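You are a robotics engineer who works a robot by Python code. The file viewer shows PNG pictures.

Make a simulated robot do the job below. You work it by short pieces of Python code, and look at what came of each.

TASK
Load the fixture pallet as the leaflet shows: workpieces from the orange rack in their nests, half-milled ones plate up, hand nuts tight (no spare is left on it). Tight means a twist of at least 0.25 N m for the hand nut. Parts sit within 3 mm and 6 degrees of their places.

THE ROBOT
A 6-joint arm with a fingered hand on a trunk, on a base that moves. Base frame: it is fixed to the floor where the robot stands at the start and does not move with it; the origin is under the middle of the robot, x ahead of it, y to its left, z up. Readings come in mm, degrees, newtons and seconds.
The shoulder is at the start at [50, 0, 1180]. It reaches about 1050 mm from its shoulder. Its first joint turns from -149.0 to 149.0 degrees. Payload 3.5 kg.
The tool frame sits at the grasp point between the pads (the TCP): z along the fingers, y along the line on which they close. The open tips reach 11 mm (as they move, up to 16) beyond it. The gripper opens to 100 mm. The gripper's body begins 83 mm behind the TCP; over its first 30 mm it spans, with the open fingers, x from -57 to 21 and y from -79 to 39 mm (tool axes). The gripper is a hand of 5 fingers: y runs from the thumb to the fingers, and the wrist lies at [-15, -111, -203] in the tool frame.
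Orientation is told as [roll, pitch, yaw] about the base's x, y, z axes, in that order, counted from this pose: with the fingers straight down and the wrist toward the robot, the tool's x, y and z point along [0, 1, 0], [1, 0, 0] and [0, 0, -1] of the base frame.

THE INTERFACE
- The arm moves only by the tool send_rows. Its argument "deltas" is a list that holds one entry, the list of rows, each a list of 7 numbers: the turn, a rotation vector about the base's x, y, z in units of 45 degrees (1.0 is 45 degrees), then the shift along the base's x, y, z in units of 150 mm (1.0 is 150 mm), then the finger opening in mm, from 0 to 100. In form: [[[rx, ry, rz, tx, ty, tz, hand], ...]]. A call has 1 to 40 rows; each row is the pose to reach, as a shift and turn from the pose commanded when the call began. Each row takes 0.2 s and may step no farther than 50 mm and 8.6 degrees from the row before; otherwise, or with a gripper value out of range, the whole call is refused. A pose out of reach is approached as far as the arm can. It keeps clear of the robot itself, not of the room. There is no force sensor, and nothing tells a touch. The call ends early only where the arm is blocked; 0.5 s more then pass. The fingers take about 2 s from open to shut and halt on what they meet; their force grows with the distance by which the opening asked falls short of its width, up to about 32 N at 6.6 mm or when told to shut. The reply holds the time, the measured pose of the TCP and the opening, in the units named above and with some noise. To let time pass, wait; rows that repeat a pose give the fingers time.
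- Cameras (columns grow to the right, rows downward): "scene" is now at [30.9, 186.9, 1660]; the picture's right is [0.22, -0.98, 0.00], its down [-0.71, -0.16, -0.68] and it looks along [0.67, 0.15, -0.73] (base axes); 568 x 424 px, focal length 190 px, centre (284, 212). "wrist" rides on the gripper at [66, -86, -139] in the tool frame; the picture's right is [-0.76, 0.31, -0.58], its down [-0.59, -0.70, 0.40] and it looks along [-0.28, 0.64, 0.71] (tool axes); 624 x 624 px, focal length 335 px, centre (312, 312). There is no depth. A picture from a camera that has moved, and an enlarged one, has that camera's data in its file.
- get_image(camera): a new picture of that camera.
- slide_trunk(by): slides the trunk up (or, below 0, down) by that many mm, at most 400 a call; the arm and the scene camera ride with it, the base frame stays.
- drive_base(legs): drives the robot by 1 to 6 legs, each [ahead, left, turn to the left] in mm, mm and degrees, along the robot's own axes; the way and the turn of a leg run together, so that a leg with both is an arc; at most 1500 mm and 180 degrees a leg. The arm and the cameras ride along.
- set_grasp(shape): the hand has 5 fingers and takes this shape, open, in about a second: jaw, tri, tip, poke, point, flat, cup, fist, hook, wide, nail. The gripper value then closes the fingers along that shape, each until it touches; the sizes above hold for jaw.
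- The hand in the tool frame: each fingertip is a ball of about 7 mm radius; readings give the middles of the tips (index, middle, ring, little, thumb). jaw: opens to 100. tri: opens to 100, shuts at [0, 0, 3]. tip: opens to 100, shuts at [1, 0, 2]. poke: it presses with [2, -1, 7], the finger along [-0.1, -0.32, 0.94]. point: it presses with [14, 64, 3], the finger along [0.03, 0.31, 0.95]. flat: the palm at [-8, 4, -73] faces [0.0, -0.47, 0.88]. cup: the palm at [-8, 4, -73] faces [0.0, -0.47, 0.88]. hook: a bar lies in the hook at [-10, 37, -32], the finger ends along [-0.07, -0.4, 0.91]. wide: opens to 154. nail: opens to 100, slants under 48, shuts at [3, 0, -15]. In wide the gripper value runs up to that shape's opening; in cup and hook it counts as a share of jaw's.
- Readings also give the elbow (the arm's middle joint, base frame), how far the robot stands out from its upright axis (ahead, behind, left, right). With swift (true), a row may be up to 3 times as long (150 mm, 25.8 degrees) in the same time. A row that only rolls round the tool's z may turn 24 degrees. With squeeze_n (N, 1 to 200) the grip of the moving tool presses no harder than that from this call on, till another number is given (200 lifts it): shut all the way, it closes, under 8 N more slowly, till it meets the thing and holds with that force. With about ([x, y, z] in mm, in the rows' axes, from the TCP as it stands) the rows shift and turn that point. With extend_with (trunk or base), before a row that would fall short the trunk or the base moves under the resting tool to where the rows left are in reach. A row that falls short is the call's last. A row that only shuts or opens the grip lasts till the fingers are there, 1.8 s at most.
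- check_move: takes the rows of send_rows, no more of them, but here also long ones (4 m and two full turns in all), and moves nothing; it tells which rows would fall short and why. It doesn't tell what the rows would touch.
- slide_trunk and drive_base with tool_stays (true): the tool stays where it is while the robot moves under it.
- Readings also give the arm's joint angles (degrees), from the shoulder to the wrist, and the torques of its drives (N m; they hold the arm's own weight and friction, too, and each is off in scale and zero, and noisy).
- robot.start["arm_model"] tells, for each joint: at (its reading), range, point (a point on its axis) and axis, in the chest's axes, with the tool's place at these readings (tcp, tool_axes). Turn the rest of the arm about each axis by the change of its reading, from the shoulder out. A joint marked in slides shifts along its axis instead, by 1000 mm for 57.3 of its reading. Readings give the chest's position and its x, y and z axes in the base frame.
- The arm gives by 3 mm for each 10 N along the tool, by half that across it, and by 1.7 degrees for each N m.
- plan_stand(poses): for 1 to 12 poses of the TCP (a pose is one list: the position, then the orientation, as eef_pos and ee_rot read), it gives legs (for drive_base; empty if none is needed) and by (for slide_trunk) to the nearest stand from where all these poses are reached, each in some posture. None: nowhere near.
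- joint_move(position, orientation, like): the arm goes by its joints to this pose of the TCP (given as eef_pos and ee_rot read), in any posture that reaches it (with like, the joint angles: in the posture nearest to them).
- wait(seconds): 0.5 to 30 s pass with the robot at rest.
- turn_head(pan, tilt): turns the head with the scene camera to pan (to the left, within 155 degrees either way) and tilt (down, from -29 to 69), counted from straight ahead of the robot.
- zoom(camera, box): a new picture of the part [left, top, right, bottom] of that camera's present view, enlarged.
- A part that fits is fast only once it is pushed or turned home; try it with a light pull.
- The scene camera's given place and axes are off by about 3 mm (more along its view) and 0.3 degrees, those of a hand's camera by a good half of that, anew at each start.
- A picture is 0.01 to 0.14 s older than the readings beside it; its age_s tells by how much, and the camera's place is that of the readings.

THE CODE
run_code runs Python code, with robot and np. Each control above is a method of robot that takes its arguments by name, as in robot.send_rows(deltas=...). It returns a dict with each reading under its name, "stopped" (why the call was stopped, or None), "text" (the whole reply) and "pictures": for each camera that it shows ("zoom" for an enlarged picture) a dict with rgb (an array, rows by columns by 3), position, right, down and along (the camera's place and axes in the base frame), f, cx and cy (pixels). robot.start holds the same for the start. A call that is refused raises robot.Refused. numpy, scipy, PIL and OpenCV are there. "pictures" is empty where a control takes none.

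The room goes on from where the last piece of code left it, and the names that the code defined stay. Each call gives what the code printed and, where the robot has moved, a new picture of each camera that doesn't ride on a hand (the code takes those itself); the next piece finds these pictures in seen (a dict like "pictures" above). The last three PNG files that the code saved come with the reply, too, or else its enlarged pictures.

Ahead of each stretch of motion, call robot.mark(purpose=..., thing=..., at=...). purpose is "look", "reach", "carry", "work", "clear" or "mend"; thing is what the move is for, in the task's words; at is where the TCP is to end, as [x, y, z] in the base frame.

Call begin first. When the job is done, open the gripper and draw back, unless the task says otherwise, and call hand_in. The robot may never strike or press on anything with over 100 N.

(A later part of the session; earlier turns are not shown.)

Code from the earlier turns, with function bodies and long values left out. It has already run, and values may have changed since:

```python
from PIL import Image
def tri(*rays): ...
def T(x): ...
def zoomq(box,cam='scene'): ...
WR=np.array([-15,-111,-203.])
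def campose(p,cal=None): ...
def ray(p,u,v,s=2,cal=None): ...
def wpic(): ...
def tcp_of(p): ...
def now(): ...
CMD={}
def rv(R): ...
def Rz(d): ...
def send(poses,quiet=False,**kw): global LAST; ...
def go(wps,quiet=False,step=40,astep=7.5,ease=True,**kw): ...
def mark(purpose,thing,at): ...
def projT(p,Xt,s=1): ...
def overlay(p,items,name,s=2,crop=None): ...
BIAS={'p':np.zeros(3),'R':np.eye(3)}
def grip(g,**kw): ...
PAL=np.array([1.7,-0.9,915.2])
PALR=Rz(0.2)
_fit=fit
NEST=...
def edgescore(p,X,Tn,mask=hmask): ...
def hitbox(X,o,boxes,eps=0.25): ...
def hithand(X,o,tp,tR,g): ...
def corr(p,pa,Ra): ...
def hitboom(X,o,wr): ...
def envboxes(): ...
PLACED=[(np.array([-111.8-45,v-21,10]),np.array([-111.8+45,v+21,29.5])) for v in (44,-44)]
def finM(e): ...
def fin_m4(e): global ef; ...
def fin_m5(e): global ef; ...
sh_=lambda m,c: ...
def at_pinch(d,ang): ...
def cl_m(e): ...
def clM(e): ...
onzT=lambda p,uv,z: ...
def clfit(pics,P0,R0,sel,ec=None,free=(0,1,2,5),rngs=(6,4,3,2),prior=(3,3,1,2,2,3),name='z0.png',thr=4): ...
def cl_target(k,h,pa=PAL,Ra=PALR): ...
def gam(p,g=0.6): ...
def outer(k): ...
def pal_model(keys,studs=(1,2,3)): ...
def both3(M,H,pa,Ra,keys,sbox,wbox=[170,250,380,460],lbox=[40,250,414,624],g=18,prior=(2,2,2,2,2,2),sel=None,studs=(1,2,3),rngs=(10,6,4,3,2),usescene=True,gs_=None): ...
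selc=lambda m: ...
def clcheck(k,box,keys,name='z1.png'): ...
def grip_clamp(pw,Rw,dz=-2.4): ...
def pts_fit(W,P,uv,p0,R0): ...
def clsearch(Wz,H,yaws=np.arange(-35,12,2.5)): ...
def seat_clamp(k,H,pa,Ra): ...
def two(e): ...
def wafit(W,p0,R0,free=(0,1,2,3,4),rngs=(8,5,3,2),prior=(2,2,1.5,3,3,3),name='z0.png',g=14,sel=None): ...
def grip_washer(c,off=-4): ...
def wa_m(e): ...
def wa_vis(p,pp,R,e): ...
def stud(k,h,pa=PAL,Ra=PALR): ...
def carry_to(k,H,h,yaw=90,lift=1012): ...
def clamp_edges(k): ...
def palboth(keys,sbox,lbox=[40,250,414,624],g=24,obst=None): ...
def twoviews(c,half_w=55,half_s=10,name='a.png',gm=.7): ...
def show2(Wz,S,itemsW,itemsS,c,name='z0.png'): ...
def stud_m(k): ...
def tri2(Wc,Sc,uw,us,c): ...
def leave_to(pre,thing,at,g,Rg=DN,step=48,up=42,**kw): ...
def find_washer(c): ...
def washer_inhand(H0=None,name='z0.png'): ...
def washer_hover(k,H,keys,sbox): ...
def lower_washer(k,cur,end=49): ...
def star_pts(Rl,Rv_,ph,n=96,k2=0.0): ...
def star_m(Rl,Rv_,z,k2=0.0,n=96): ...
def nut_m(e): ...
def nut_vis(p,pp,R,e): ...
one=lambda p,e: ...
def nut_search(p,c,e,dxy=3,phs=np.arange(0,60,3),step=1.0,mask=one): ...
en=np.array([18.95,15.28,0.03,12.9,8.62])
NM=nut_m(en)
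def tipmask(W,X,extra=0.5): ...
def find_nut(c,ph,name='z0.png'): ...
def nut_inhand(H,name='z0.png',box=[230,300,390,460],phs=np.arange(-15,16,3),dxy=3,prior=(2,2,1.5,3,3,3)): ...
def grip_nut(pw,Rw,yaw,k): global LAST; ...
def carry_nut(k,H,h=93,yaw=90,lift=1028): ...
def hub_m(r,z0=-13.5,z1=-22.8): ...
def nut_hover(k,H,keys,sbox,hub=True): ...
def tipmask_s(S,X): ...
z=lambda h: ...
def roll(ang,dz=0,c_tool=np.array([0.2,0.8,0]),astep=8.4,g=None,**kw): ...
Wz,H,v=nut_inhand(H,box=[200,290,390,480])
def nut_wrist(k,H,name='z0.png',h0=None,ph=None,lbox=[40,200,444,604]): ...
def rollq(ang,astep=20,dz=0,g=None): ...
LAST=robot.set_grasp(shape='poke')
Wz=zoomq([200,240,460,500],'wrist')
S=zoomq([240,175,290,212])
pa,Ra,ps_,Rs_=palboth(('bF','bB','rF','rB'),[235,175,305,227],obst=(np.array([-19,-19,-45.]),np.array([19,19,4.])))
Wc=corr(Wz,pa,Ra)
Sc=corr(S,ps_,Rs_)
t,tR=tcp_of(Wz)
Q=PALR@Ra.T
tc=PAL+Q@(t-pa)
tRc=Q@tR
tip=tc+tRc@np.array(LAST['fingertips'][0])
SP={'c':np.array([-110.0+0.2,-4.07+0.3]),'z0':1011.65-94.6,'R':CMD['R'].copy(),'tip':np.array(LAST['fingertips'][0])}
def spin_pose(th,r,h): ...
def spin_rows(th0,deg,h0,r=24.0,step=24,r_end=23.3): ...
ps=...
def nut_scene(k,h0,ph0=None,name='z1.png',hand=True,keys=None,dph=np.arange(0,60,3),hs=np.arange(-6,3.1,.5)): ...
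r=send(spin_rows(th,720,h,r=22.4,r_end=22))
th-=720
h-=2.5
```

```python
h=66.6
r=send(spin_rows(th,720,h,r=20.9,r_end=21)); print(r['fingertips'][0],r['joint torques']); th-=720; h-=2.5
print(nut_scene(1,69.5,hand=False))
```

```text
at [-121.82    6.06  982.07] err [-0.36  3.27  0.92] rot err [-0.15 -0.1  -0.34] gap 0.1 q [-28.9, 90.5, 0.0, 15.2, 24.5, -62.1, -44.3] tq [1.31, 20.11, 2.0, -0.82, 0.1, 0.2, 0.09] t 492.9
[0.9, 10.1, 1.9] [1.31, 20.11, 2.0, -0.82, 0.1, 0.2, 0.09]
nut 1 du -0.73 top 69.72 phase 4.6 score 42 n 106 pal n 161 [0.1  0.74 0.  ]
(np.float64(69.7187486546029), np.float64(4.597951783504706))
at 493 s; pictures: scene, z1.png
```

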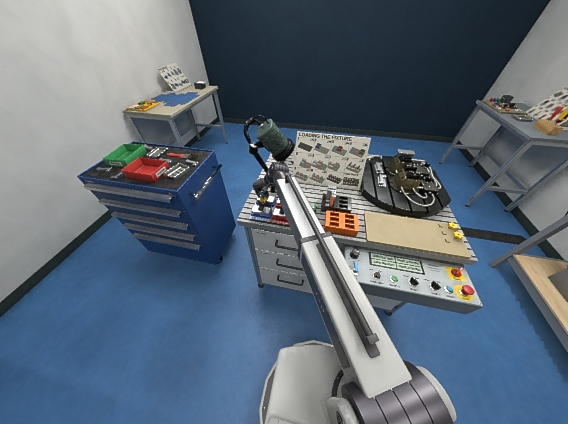

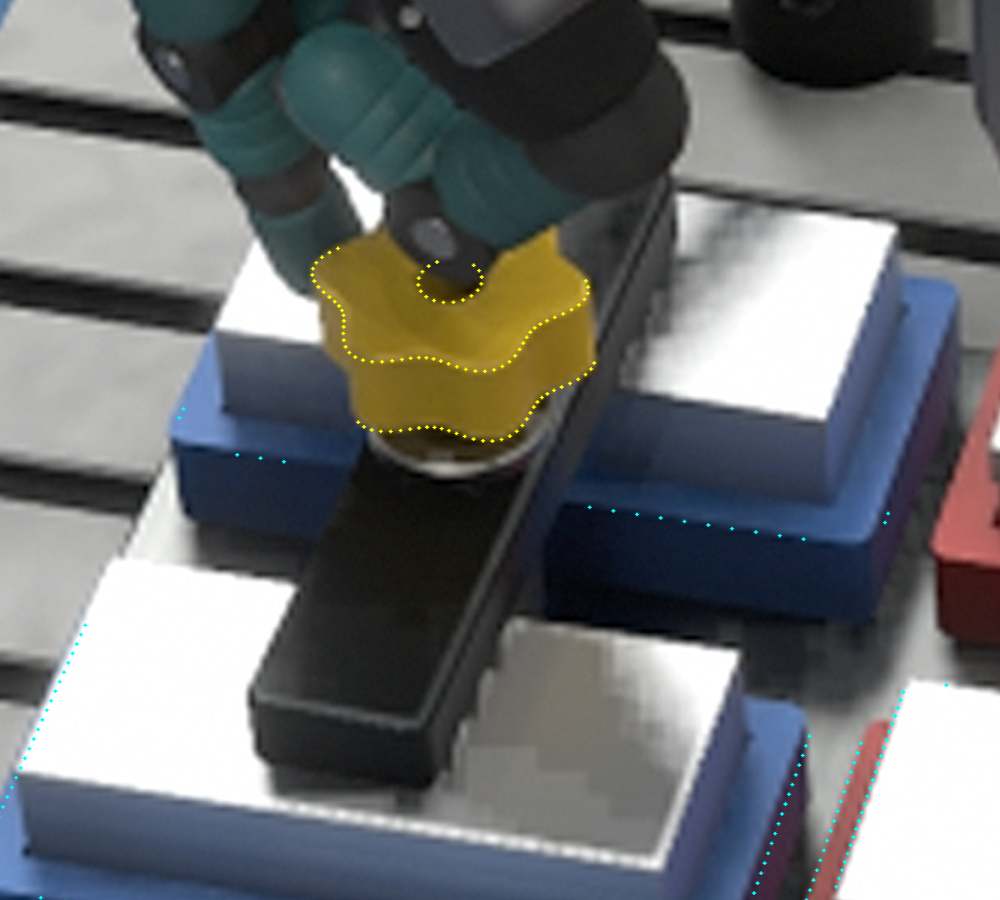

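```python
h=65.0
r=send(spin_rows(th,540,h,r=18.3,r_end=19)); print(r['fingertips'][0],r['joint torques']); th-=540; h-=1.9
print(nut_scene(1,68.5,hand=False))
```

```text
at [-83.1   -9.83 981.15] err [1.1  1.92 0.98] rot err [-0.02 -0.25 -0.12] gap 0.1 q [-26.8, 90.4, 0.0, 13.4, 25.6, -63.0, -46.6] tq [0.02, 20.49, 1.87, 1.39, 0.67, 0.39, 0.07] t 497.9
[2.5, -1.2, -1.7] [0.02, 20.49, 1.87, 1.39, 0.67, 0.39, 0.07]
nut 1 du -0.63 top 68.63 phase 50.6 score 40 n 108 pal n 198 [0.17 0.59 0.  ]
(np.float64(68.62740138458639), np.float64(50.64276137782965))
at 498 s; pictures: scene, z1.png
```

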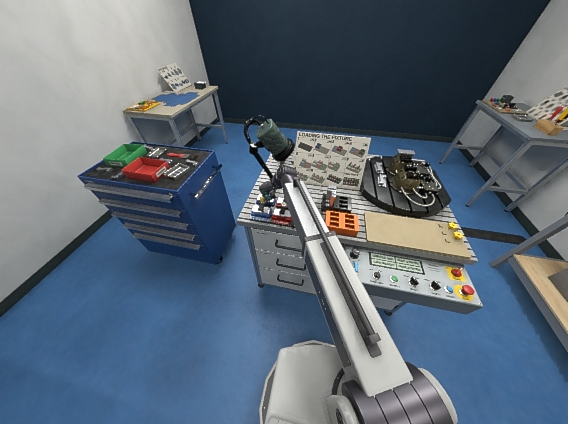

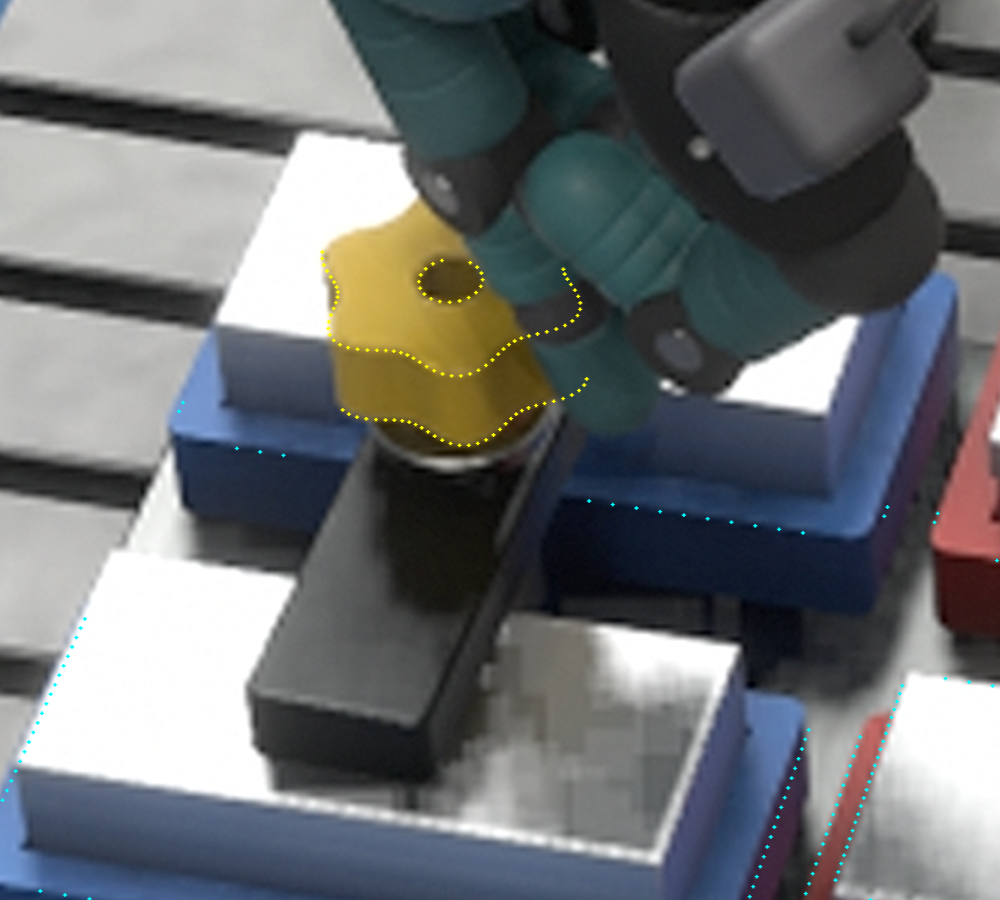

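```python
h=64.0
r=send(spin_rows(th,540,h,r=18.3,r_end=20)); print(r['fingertips'][0],r['joint torques']); th-=540; h-=1.9
print(nut_scene(1,68,hand=False))
```

```text
at [-120.8     7.2   981.51] err [-0.26  4.77  2.33] rot err [-0.11 -0.14 -0.08] gap 0.1 q [-28.8, 90.3, 0.0, 15.2, 24.7, -62.1, -44.7] tq [0.01, 20.55, 1.69, -0.13, 0.58, 0.32, 0.07] t 502.9
[3.5, 1.9, -0.6] [0.01, 20.55, 1.69, -0.13, 0.58, 0.32, 0.07]
nut 1 du 0.18 top 70.35 phase 19.3 score 23 n 106 pal n 162 [0.01 0.43 0.  ]
(np.float64(70.35291348951819), np.float64(19.314408706328827))
at 503 s; pictures: scene, z1.png
```

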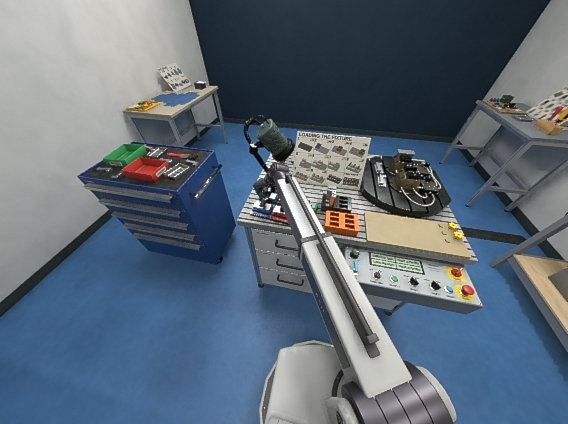

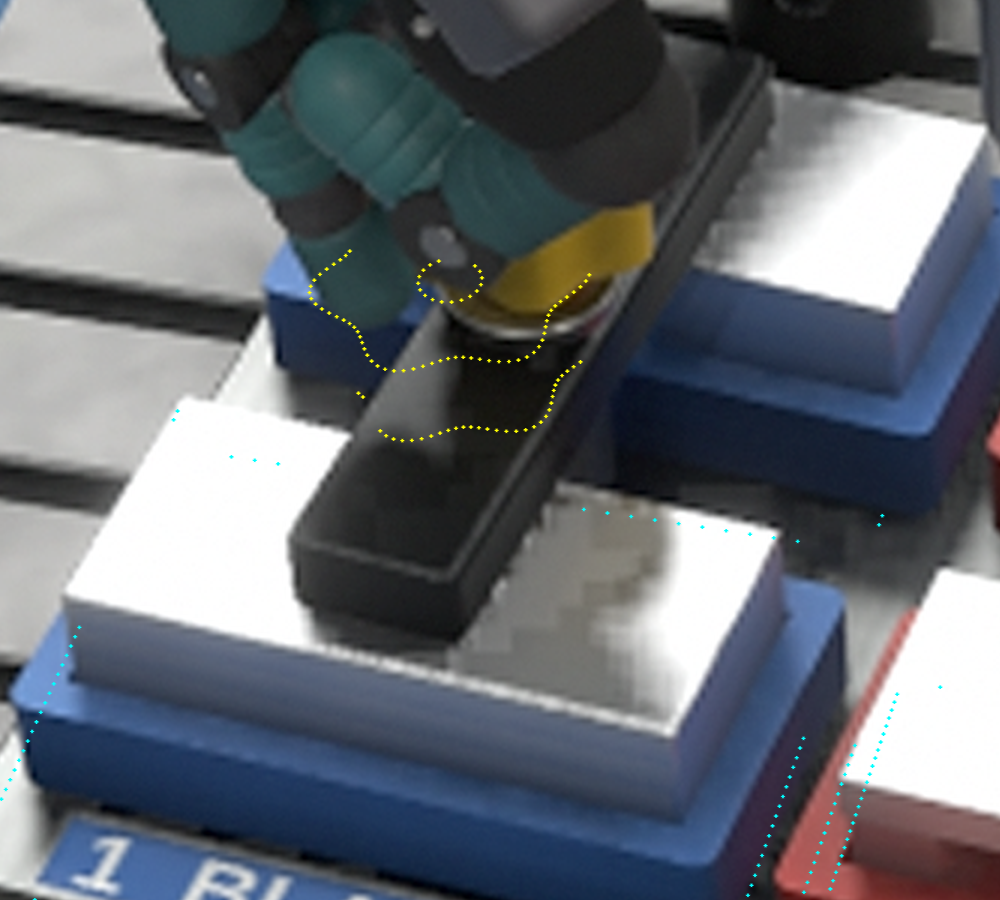

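```python
S=zoomq([235,170,335,245]); Image.fromarray(S['rgb']).resize((1420,1060),Image.LANCZOS).save('a.png')
W=wpic(); Image.fromarray(W['rgb']).resize((1000,1000),Image.LANCZOS).save('z1.png')
```

```text
at 503 s; pictures: a.png, z1.png
```

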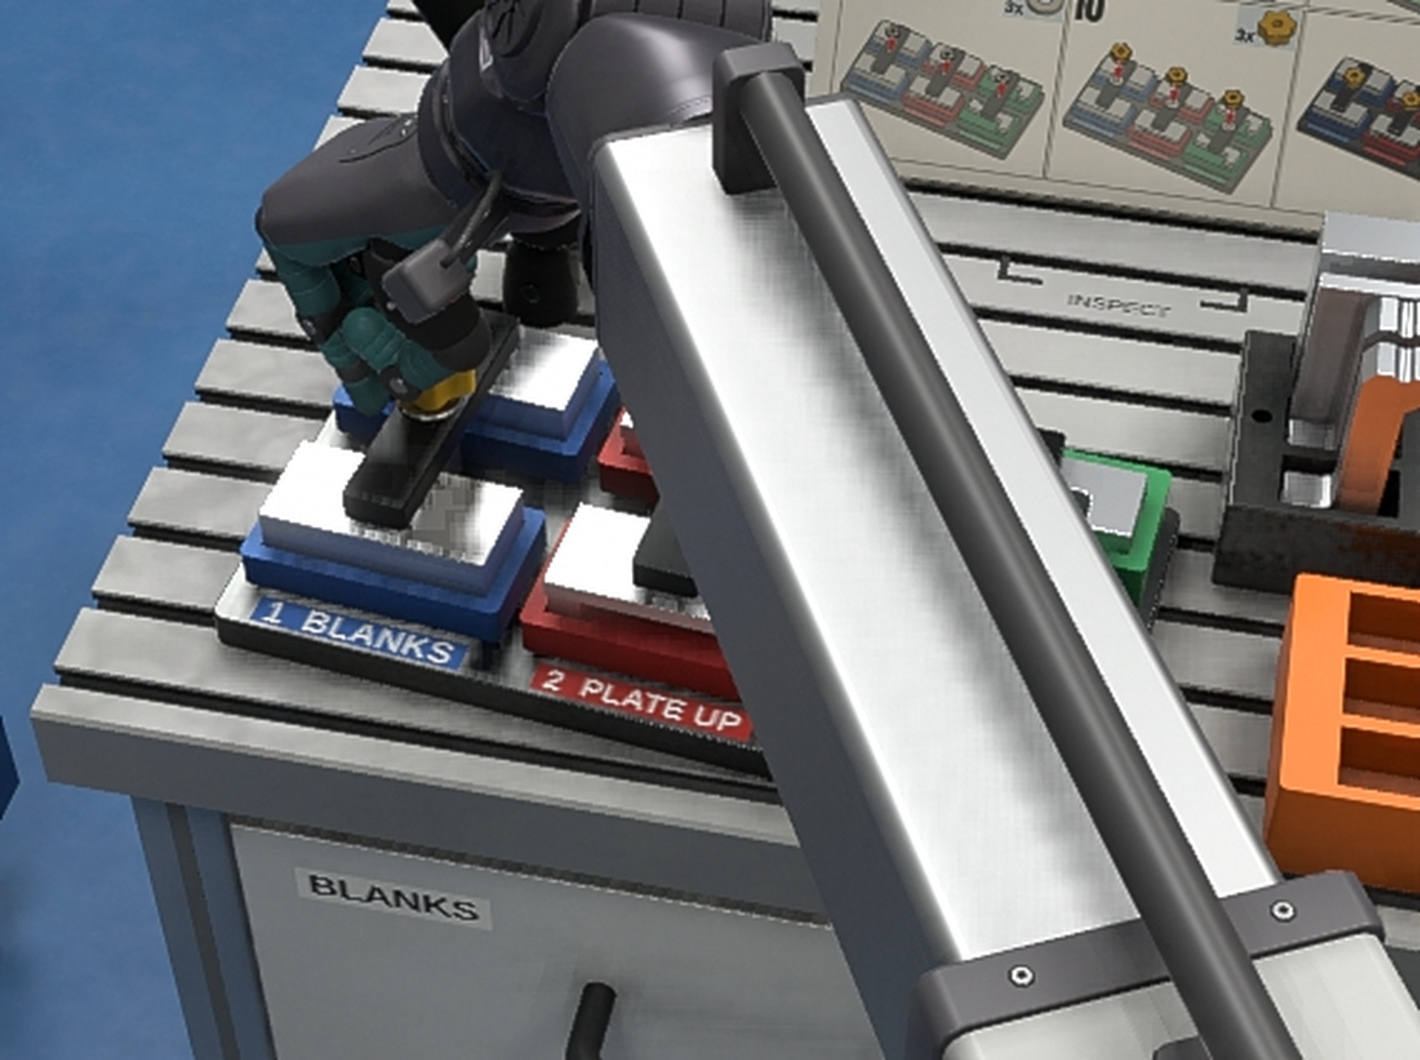

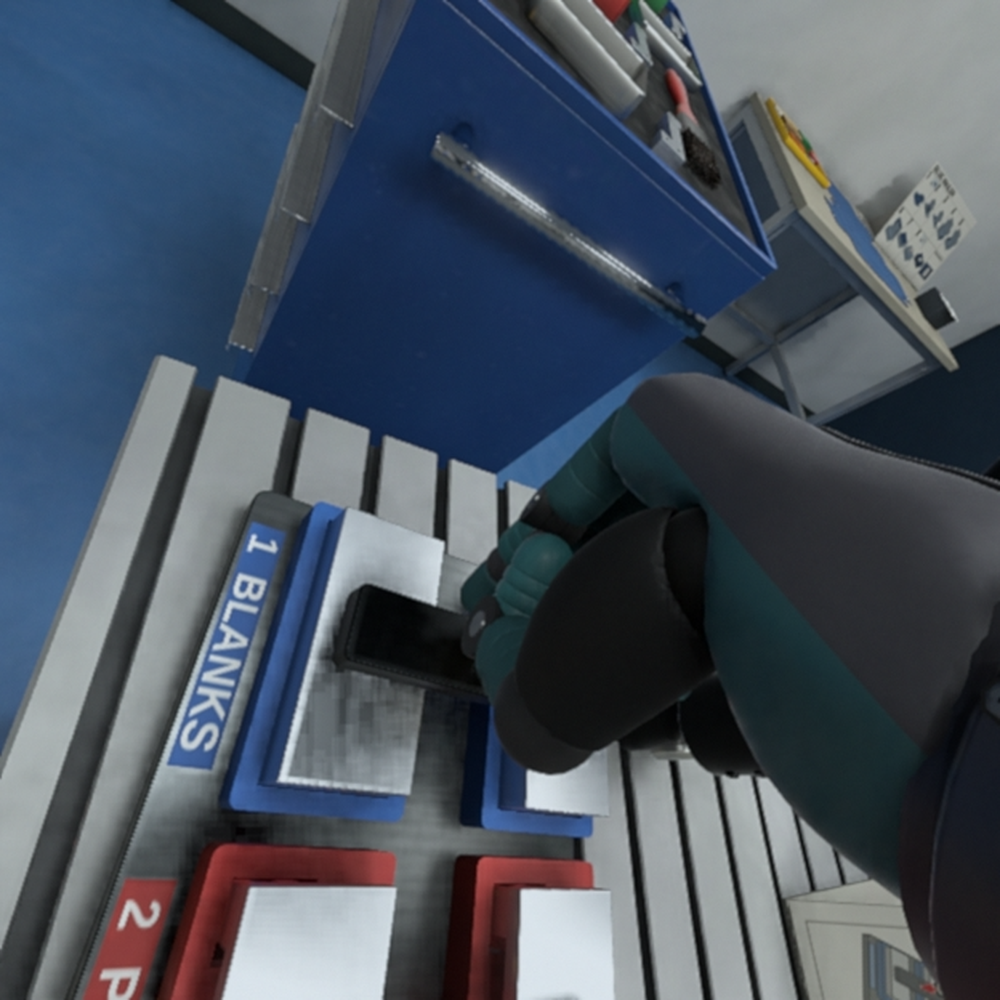

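```python
PAL0=PAL.copy(); PALR0=PALR.copy()
ALLK=('bF','bB','rF','rB','gF','gB')
def pal_global(S,c,yaws,du,dv,extra_mask=None,keys=ALLK):
    pe=pal_model(keys,studs=()); o=T(campose(S)[0]); t,tR=now(); out=[]
    X=pe[:,:3]@PALR.T+PAL; v=~hitbox(X+[0,0,.6],o,envboxes(),0)
    for y in yaws:
        R=Rz(y); X=pe[:,:3]@R.T+c; vv=v&~hitboom(X,o,t+tR@WR)&~hithand(X,o,t,tR,30); Tn=pe[vv][:,3:]@R.T
        for a in du:
            for b in dv: out.append((edgescore(S,X[vv]+[a,b,0],Tn,mask=one),y,a,b,vv))
    s,y,a,b,vv=max(out,key=lambda x:x[0]); pp,R,_=_fit(S,pe,c+[a,b,0],Rz(y),free=(0,1,5),rngs=(5,3,2),mask=lambda p,e:vv)
    print('pallet',pp,np.degrees(rv(R))[2]); return pp,R,pe[vv]
S=gam(zoomq([245,180,335,247]),.8)
pp,R,m=pal_global(S,PAL0,np.arange(-10,-2.9,.7),np.arange(0,12.1,1),np.arange(6,22.1,1))
overlay(S,[(m,pp,R)],'z0.png',s=2.5)
```

```text
fit [  2.61  16.82 915.2 ] rot [0.   0.   0.19] extra [] inl 117/800 med 0.39
pallet [  2.61  16.82 915.2 ] -5.611054065295925
at 503 s; pictures: z0.png
```

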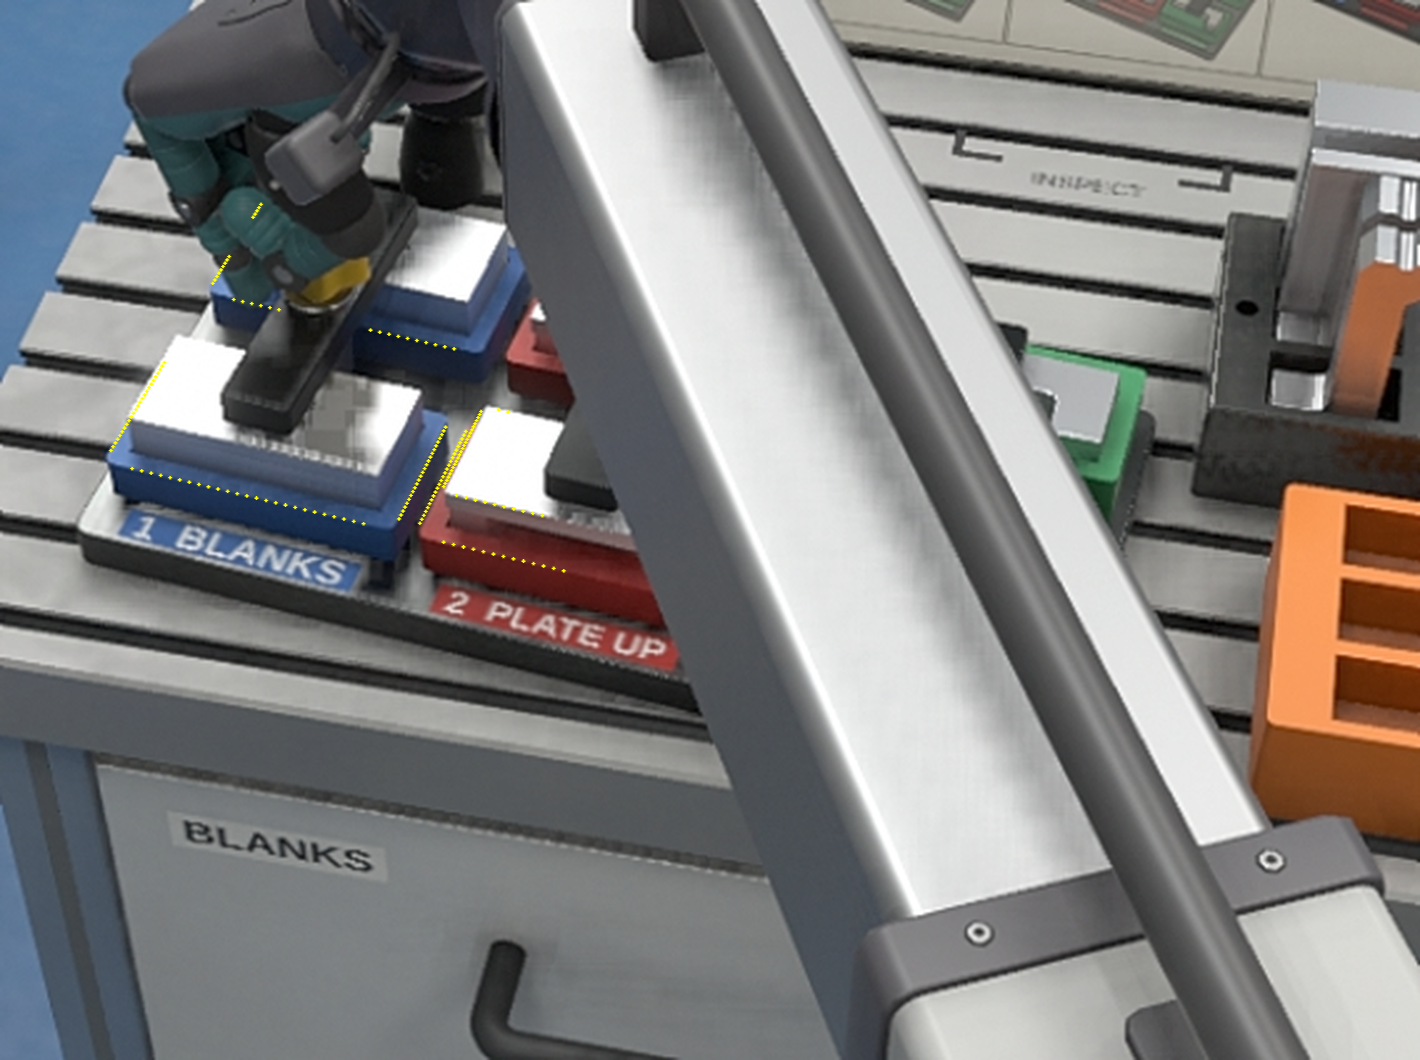

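```python
PAL=np.array([2.6,16.1,915.2]); PALR=Rz(-5.6)
d1=stud(1,0)-stud(1,0,PAL0,PALR0); print(d1)
c_new=np.array([SP['c'][0]+d1[0],SP['c'][1]+d1[1]])
mark('mend','fixture pallet',stud(1,65))
p0=CMD['p']; R0=CMD['R']; zt=SP['z0']+92
go([(p0+[-2,-1,12],R0,100,8),(np.array([p0[0],p0[1]+3,zt]),R0,100,12),(np.array([c_new[0],c_new[1],zt+2]),R0,100,14)],ease=False)
LAST=robot.set_grasp(shape='tri'); CMD['g']=100.
print(nut_scene(1,68,hand=True))
```

```text
[0. 0. 0.]
at [-110.26   -2.12 1011.18] err [-0.46  1.65  0.13] rot err [-0.16 -0.08 -0.02] gap 0.1 q [-28.3, 92.8, 0.0, 14.6, 24.4, -64.5, -44.1] tq [0.05, 21.08, 1.7, 1.97, 0.57, 0.25, 0.05] t 504.4
nut 1 du 0.43 top 65.02 phase 53.1 score 23 n 149 pal n 145 [0.91 0.9  0.  ]
(np.float64(65.01816969270749), np.float64(53.091339937965394))
at 505 s; pictures: scene, z1.png
```

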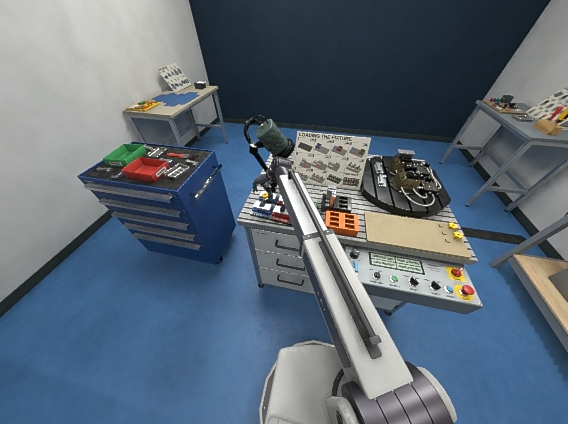

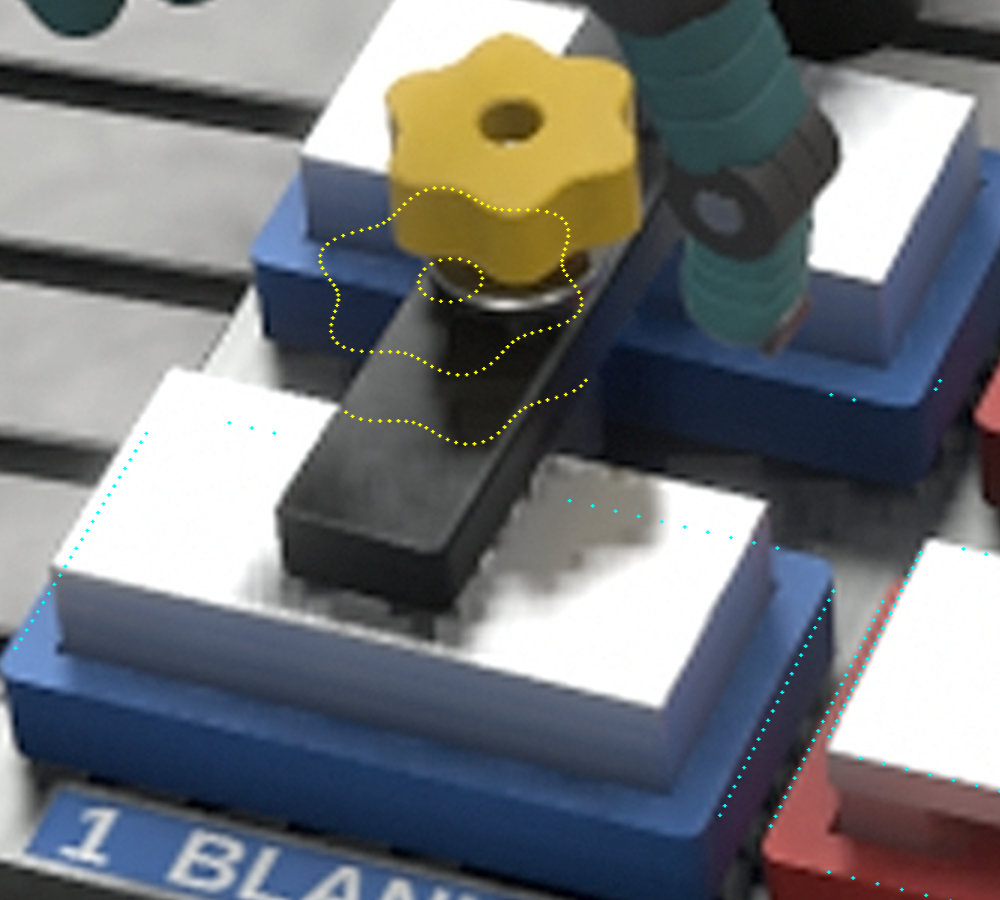

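```python
def stud(k,h,pa=None,Ra=None): return (PAL if pa is None else pa)+(PALR if Ra is None else Ra)@np.array([(k-2)*111.8,0,h])
def envboxes():
    A=lambda *x:np.array(x,float); E=[]
    def box(lo,hi,n=1):
        for i in range(n):
            l=A(lo[0]+(hi[0]-lo[0])*i/n,lo[1],lo[2]); h_=A(lo[0]+(hi[0]-lo[0])*(i+1)/n,hi[1],hi[2]); c=PAL+PALR@((l+h_)/2); E.append((c-(h_-l)/2,c+(h_-l)/2))
    n=1 if abs(np.degrees(rv(PALR))[2])<1.2 else 8
    for u in (-111.8,0,111.8): box(A(u-5,-11,0),A(u+5,11,40)); box(A(u-4,-4,0),A(u+4,4,62))
    for k,(m,c) in NEST.items(): box(np.array(c)+[-52,-28,-20],np.array(c)+[52,28,-0.3-(n>1)],n)
    for lo,hi in PLACED: box(lo,hi,n if hi[0]-lo[0]>50 else 1)
    return E
d1=stud(1,0)-stud(1,0,PAL0,PALR0); print(d1)
print(nut_scene(1,68,hand=True))
```

```text
[ 1.43 28.3   0.  ]
nut 1 du -0.50 top 68.92 phase 48.1 score 50 n 150 pal n 162 [0.91 1.   0.  ]
(np.float64(68.91854149063943), np.float64(48.06760134754822))
at 505 s; pictures: z1.png
```

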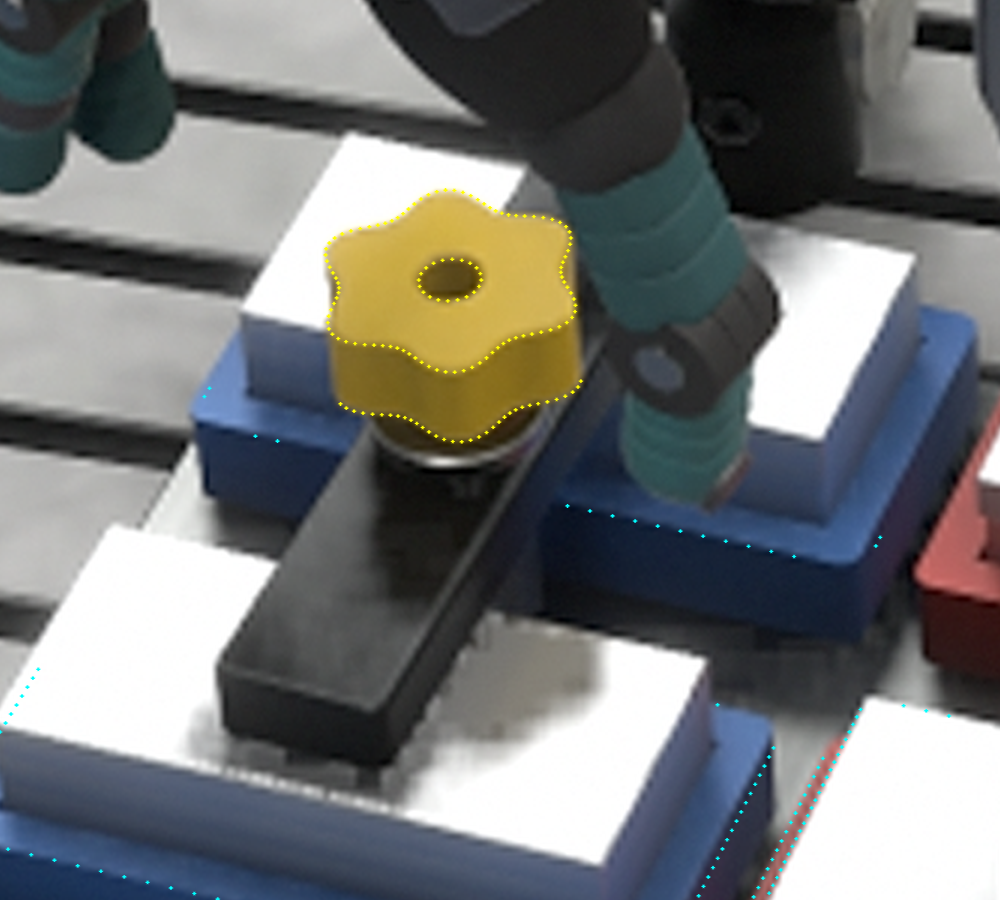

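```python
PAL=np.array([3.45,16.4,915.2]); d1=stud(1,0)-stud(1,0,PAL0,PALR0); print(d1)
c_new=np.array([-110.0+d1[0],-4.07+d1[1]])
Rg=Rz(48-67)@SP['R']; zg=SP['z0']+68.8-3.0-0.5
gp=np.array([*c_new,zg])-Rg@np.array([0.2,0.8,0]); print(gp,CMD['p'])
go([(gp+[0,-3,24],Rg,66,10),(gp+[0,0,12],Rg,54,6),(gp,Rg,52,5)],astep=5,ease=False)
print(LAST['fingertips']); tq_free=LAST['joint torques']
grip(0,squeeze_n=20); LAST=robot.wait(seconds=0.8); print(LAST['finger_gap'],LAST['fingertips'],LAST['joint torques'])
mark('mend','fixture pallet',stud(1,65,PAL0,PALR0))
go([(gp-d1,Rg,0,4)]); print(LAST['fingertips'],LAST['joint torques'])
S=gam(zoomq([245,180,335,247]),.8)
pp,R,m=pal_global(S,PAL0,np.arange(-3,1.1,.5),np.arange(-4,4.1,1),np.arange(-3,9.1,1))
overlay(S,[(m,pp,R)],'z0.png',s=2.5)
```

```text
[ 2.28 28.6   0.  ]
[-106.99   24.14  982.36] [-109.8    -3.77 1011.05]
at [-108.57   26.13  982.94] err [-1.58  1.99  0.58] rot err [-0.08 -0.06  0.13] gap 57.3 q [-29.4, 90.5, 0.0, 14.7, 13.3, -56.0, -23.1] tq [0.11, 21.11, 1.71, 0.15, 0.29, 0.53, 0.06] t 507.6
[[8.9, 37.6, 3.4], [-9.0, 32.0, 4.6], [-23.3, -17.0, -41.9], [-34.0, -15.6, -49.4], [0.0, -33.3, 2.7]]
grip gap 27.6 tips [[8.8, 22.7, 4.1], [-10.5, 21.7, 2.8], [-22.8, -18.2, -45.9], [-32.6, -16.9, -54.7], [0.0, -23.3, 3.3]] at [-108.37   26.08  982.79] t 509.5
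27.6 [[8.3, 21.7, 4.0], [-8.2, 21.7, 3.5], [-22.3, -20.2, -54.5], [-31.7, -16.9, -63.0], [-0.7, -23.9, 3.6]] [-0.22, 20.67, 1.77, -0.4, 0.39, 0.36, 0.14]
at [-112.06   -7.87  982.89] err [-2.78 -3.42  0.53] rot err [-0.38 -0.07  0.45] gap 13.1 q [-30.9, 90.5, 0.0, 13.2, 12.8, -55.8, -21.9] tq [13.05, 23.67, 1.56, 4.94, -2.67, 2.03, -0.24] t 512.5
[[7.6, 7.7, 1.8], [-7.7, 8.9, 0.8], [-22.8, -18.3, -54.7], [-31.7, -16.9, -63.0], [1.6, 0.8, -3.7]] [13.05, 23.67, 1.56, 4.94, -2.67, 2.03, -0.24]
fit [  6.28   4.23 915.2 ] rot [0.   0.   0.91] extra [] inl 86/800 med 0.56
pallet [  6.28   4.23 915.2 ] -1.5934639731713585
at 513 s; pictures: scene, z0.png
```

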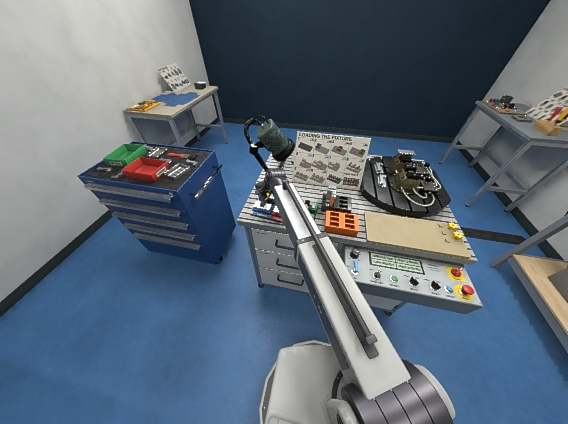

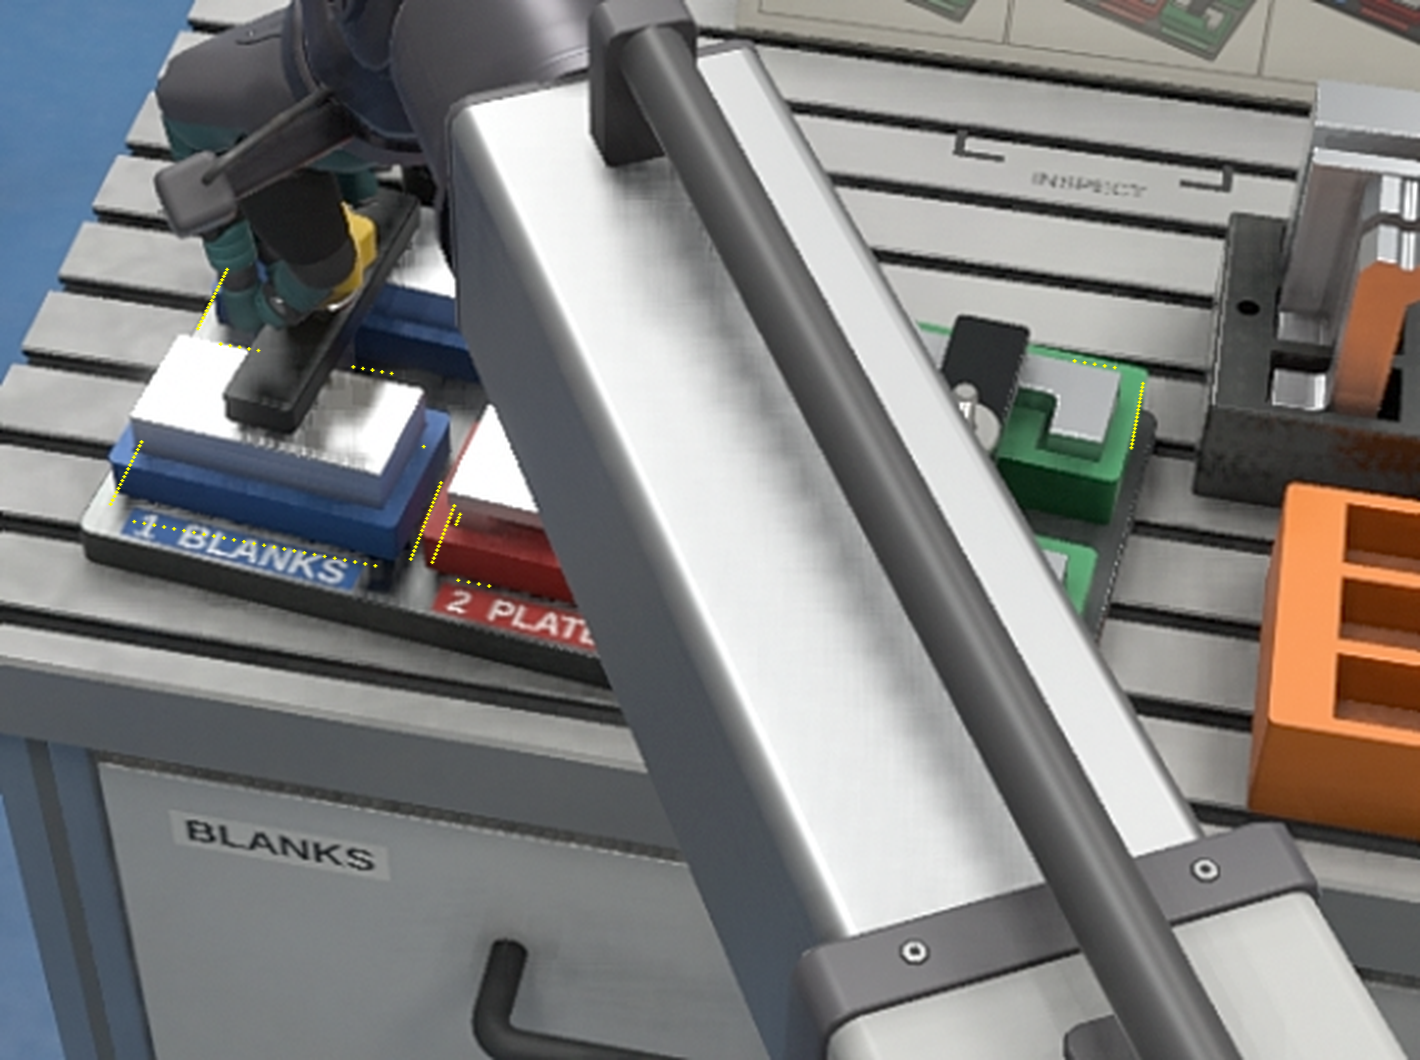

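```python
go([(gp-d1*0.85,Rg,45,4),(gp-d1*0.45,Rg,66,5),(gp,Rg,56,6)],ease=False); LAST=robot.wait(seconds=0.5); print(LAST['fingertips'],LAST['joint torques'])
print(nut_scene(1,68.5,hand=True)); print(nut_wrist(1,H,h0=68.5)[:2])
```

```text
at [-102.82   20.66  986.29] err [ 4.17 -3.49  3.93] rot err [-0.22 -0.35 -0.48] gap 29.2 q [-29.5, 90.5, 0.0, 14.4, 12.8, -56.2, -22.5] tq [1.48, 21.36, 2.19, 28.92, 0.1, 5.37, -0.05] t 514.5
[[9.3, 36.8, 3.6], [-10.1, -0.2, -3.9], [-24.2, -16.1, -39.8], [-32.4, -16.3, -48.3], [0.2, -35.9, 2.6]] [-5.53, 20.28, 1.7, 24.74, 1.56, 4.35, 0.17]
nut 1 du 1.70 top 68.55 phase 40.0 score 22 n 119 pal n 130 [-1.7   0.01  0.  ]
(np.float64(68.5467814107252), np.float64(40.00911200819632))
wrist: nut 1 [ 0.02  0.   59.36] phase 35.4 pal [-2.1  -4.73  0.21] tcp rel stud [ 7.1   0.41 68.46]
(np.float64(59.363285384655), np.float64(35.438095201315875))
at 524 s; pictures: scene, z1.png, z0.png
```

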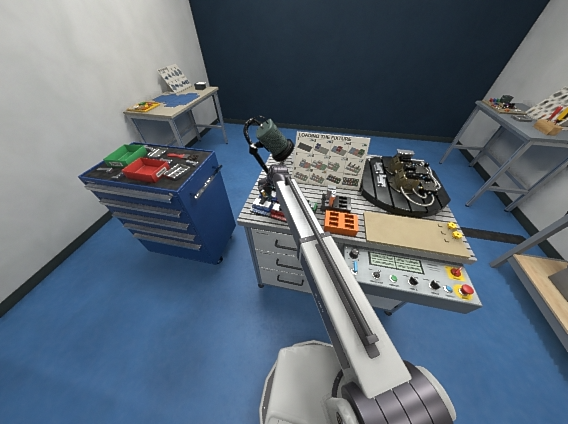

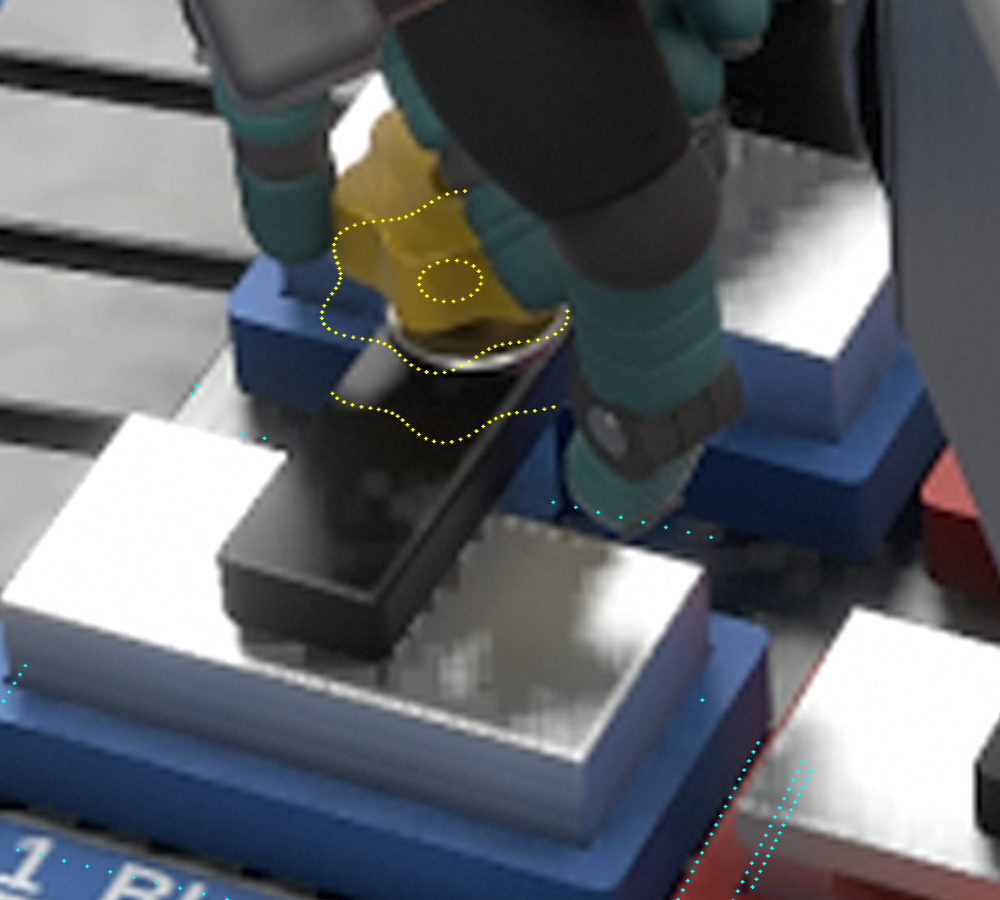

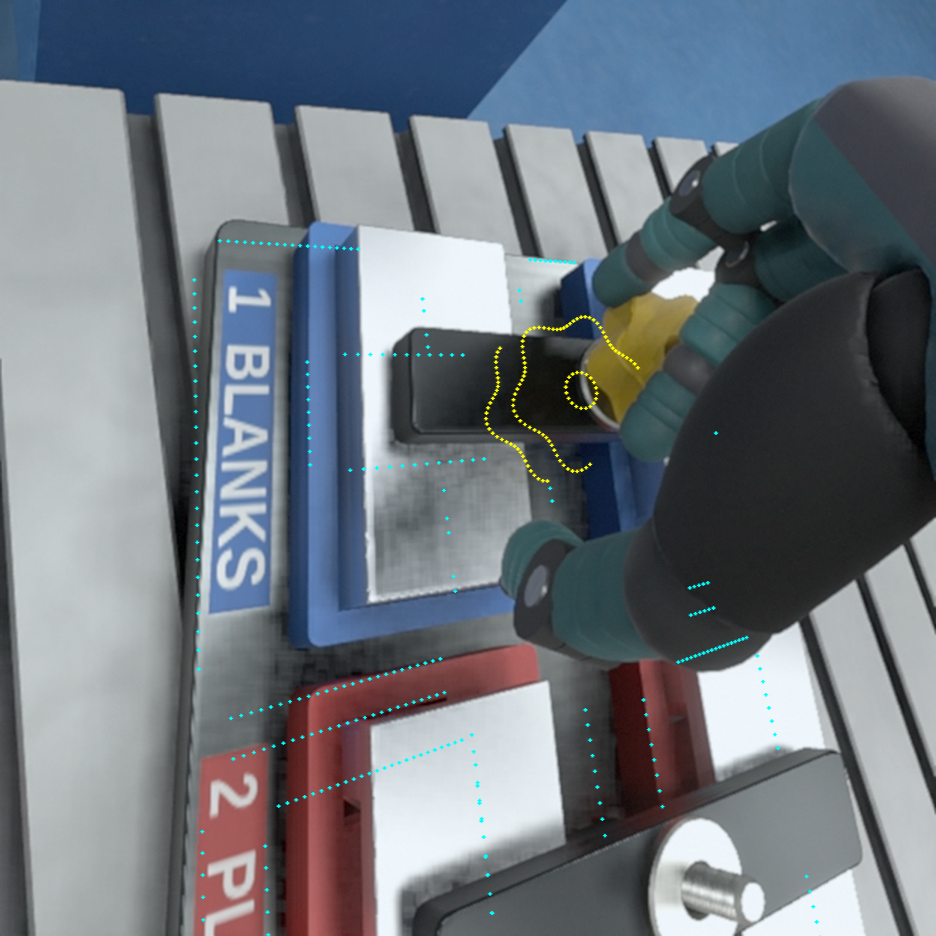

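```python
import inspect
print(CMD,BIAS)
print(LAST['text'] if isinstance(LAST,dict) and 'text' in LAST else LAST)
z=zoomq([225,160,345,250])
from PIL import Image
Image.fromarray(gam(z,.8)['rgb']).save('a.png')
w=robot.get_image(camera='wrist')
Image.fromarray(w['pictures']['wrist']['rgb']).save('b.png')
print(w['text'])
```

```text
{'p': array([-106.99,   24.14,  982.36]), 'R': array([[-0.67, -0.74,  0.01],
       [-0.74,  0.67,  0.  ],
       [-0.01, -0.  , -1.  ]]), 'g': 56} {'p': array([0.31, 2.82, 0.39]), 'R': array([[ 1.  , -0.  , -0.01],
       [ 0.  ,  1.  ,  0.  ],
       [ 0.01, -0.  ,  1.  ]])}
clock: 515.5
eef_pos: [723.3, 7.4, 986.9]
ee_rot: [-0.6, 0.3, 69.4]
finger_gap: 46.0
shape: tri
fingertips: [[9.3, 36.8, 3.6], [-10.1, -0.2, -3.9], [-24.2, -16.1, -39.8], [-32.4, -16.3, -48.3], [0.2, -35.9, 2.6]]
joint angles: [-29.3, 90.6, 0.0, 14.4, 12.6, -56.0, -22.4]
joint torques: [-5.53, 20.28, 1.7, 24.74, 1.56, 4.35, 0.17]
elbow: [638.2, -177.9, 1189.7]
trunk travel left (down, up): [-675.0, 35.0]
robot x, y, heading: [189.5, -687.2, 21.6]
stands out: [810.0, 311.0, 497.0, 310.0]
chest position: [188.5, -687.1, 1180.1]
chest axes: [[0.9303, 0.3667, 0.0026], [-0.3667, 0.9303, 0.0006], [-0.0022, -0.0015, 1.0]]
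head pan, tilt: [12.5, 46.9]
taken
at 526 s; pictures: a.png, b.png
```

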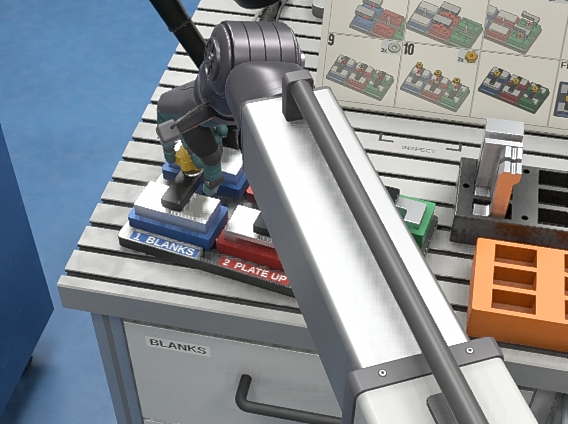

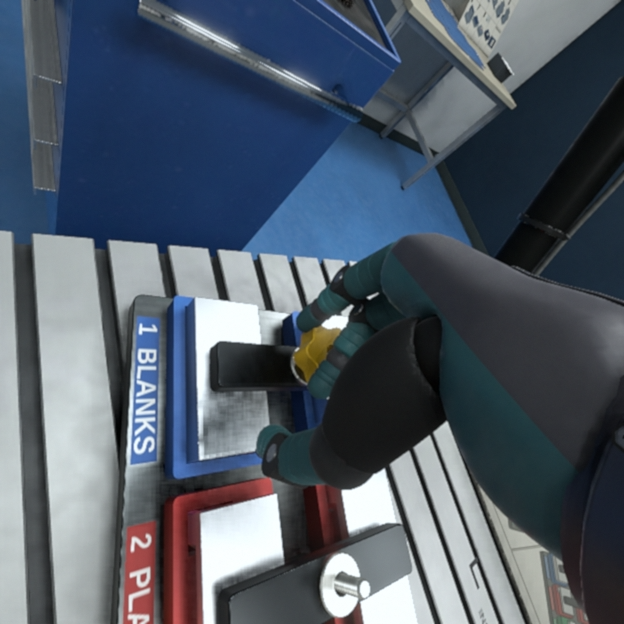

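```python
p0=CMD['p'].copy(); R0=CMD['R'].copy()
mark('mend','hand nut',p0+[2,-3,30])
r=send([(p0+[1,-1,2],R0,56),(p0+[2,-2,7],R0,56),(p0+[2,-3,14],R0,56),(p0+[2,-3,23],R0,56),(p0+[2,-3,30],R0,56)],squeeze_n=3)
print(r['fingertips'])
S=gam(zoomq([245,175,335,242]),.8)
Image.fromarray(S['rgb']).save('a.png')
w=robot.get_image(camera='wrist')
Image.fromarray(w['pictures']['wrist']['rgb']).save('b.png')
print(w['fingertips'],w['joint torques'])
```

```text
at [-104.92   24.31 1013.17] err [0.07 3.16 0.82] rot err [-0.05 -0.15 -0.18] gap 61.9 q [-29.3, 92.9, 0.0, 14.5, 12.7, -58.2, -22.3] tq [0.21, 20.12, 1.67, 1.16, 0.36, 0.49, 0.04] t 528.1
[[9.2, 34.6, 3.8], [-7.4, 36.9, 4.7], [-24.2, -16.1, -39.8], [-32.4, -16.3, -48.3], [0.2, -35.9, 2.6]]
Traceback (most recent call last):
  File "code219", line 9, in <module>
    print(w['fingertips'],w['joint torques'])
          ~^^^^^^^^^^^^^^
KeyError: 'fingertips'
at 528 s; pictures: scene, a.png, b.png
```

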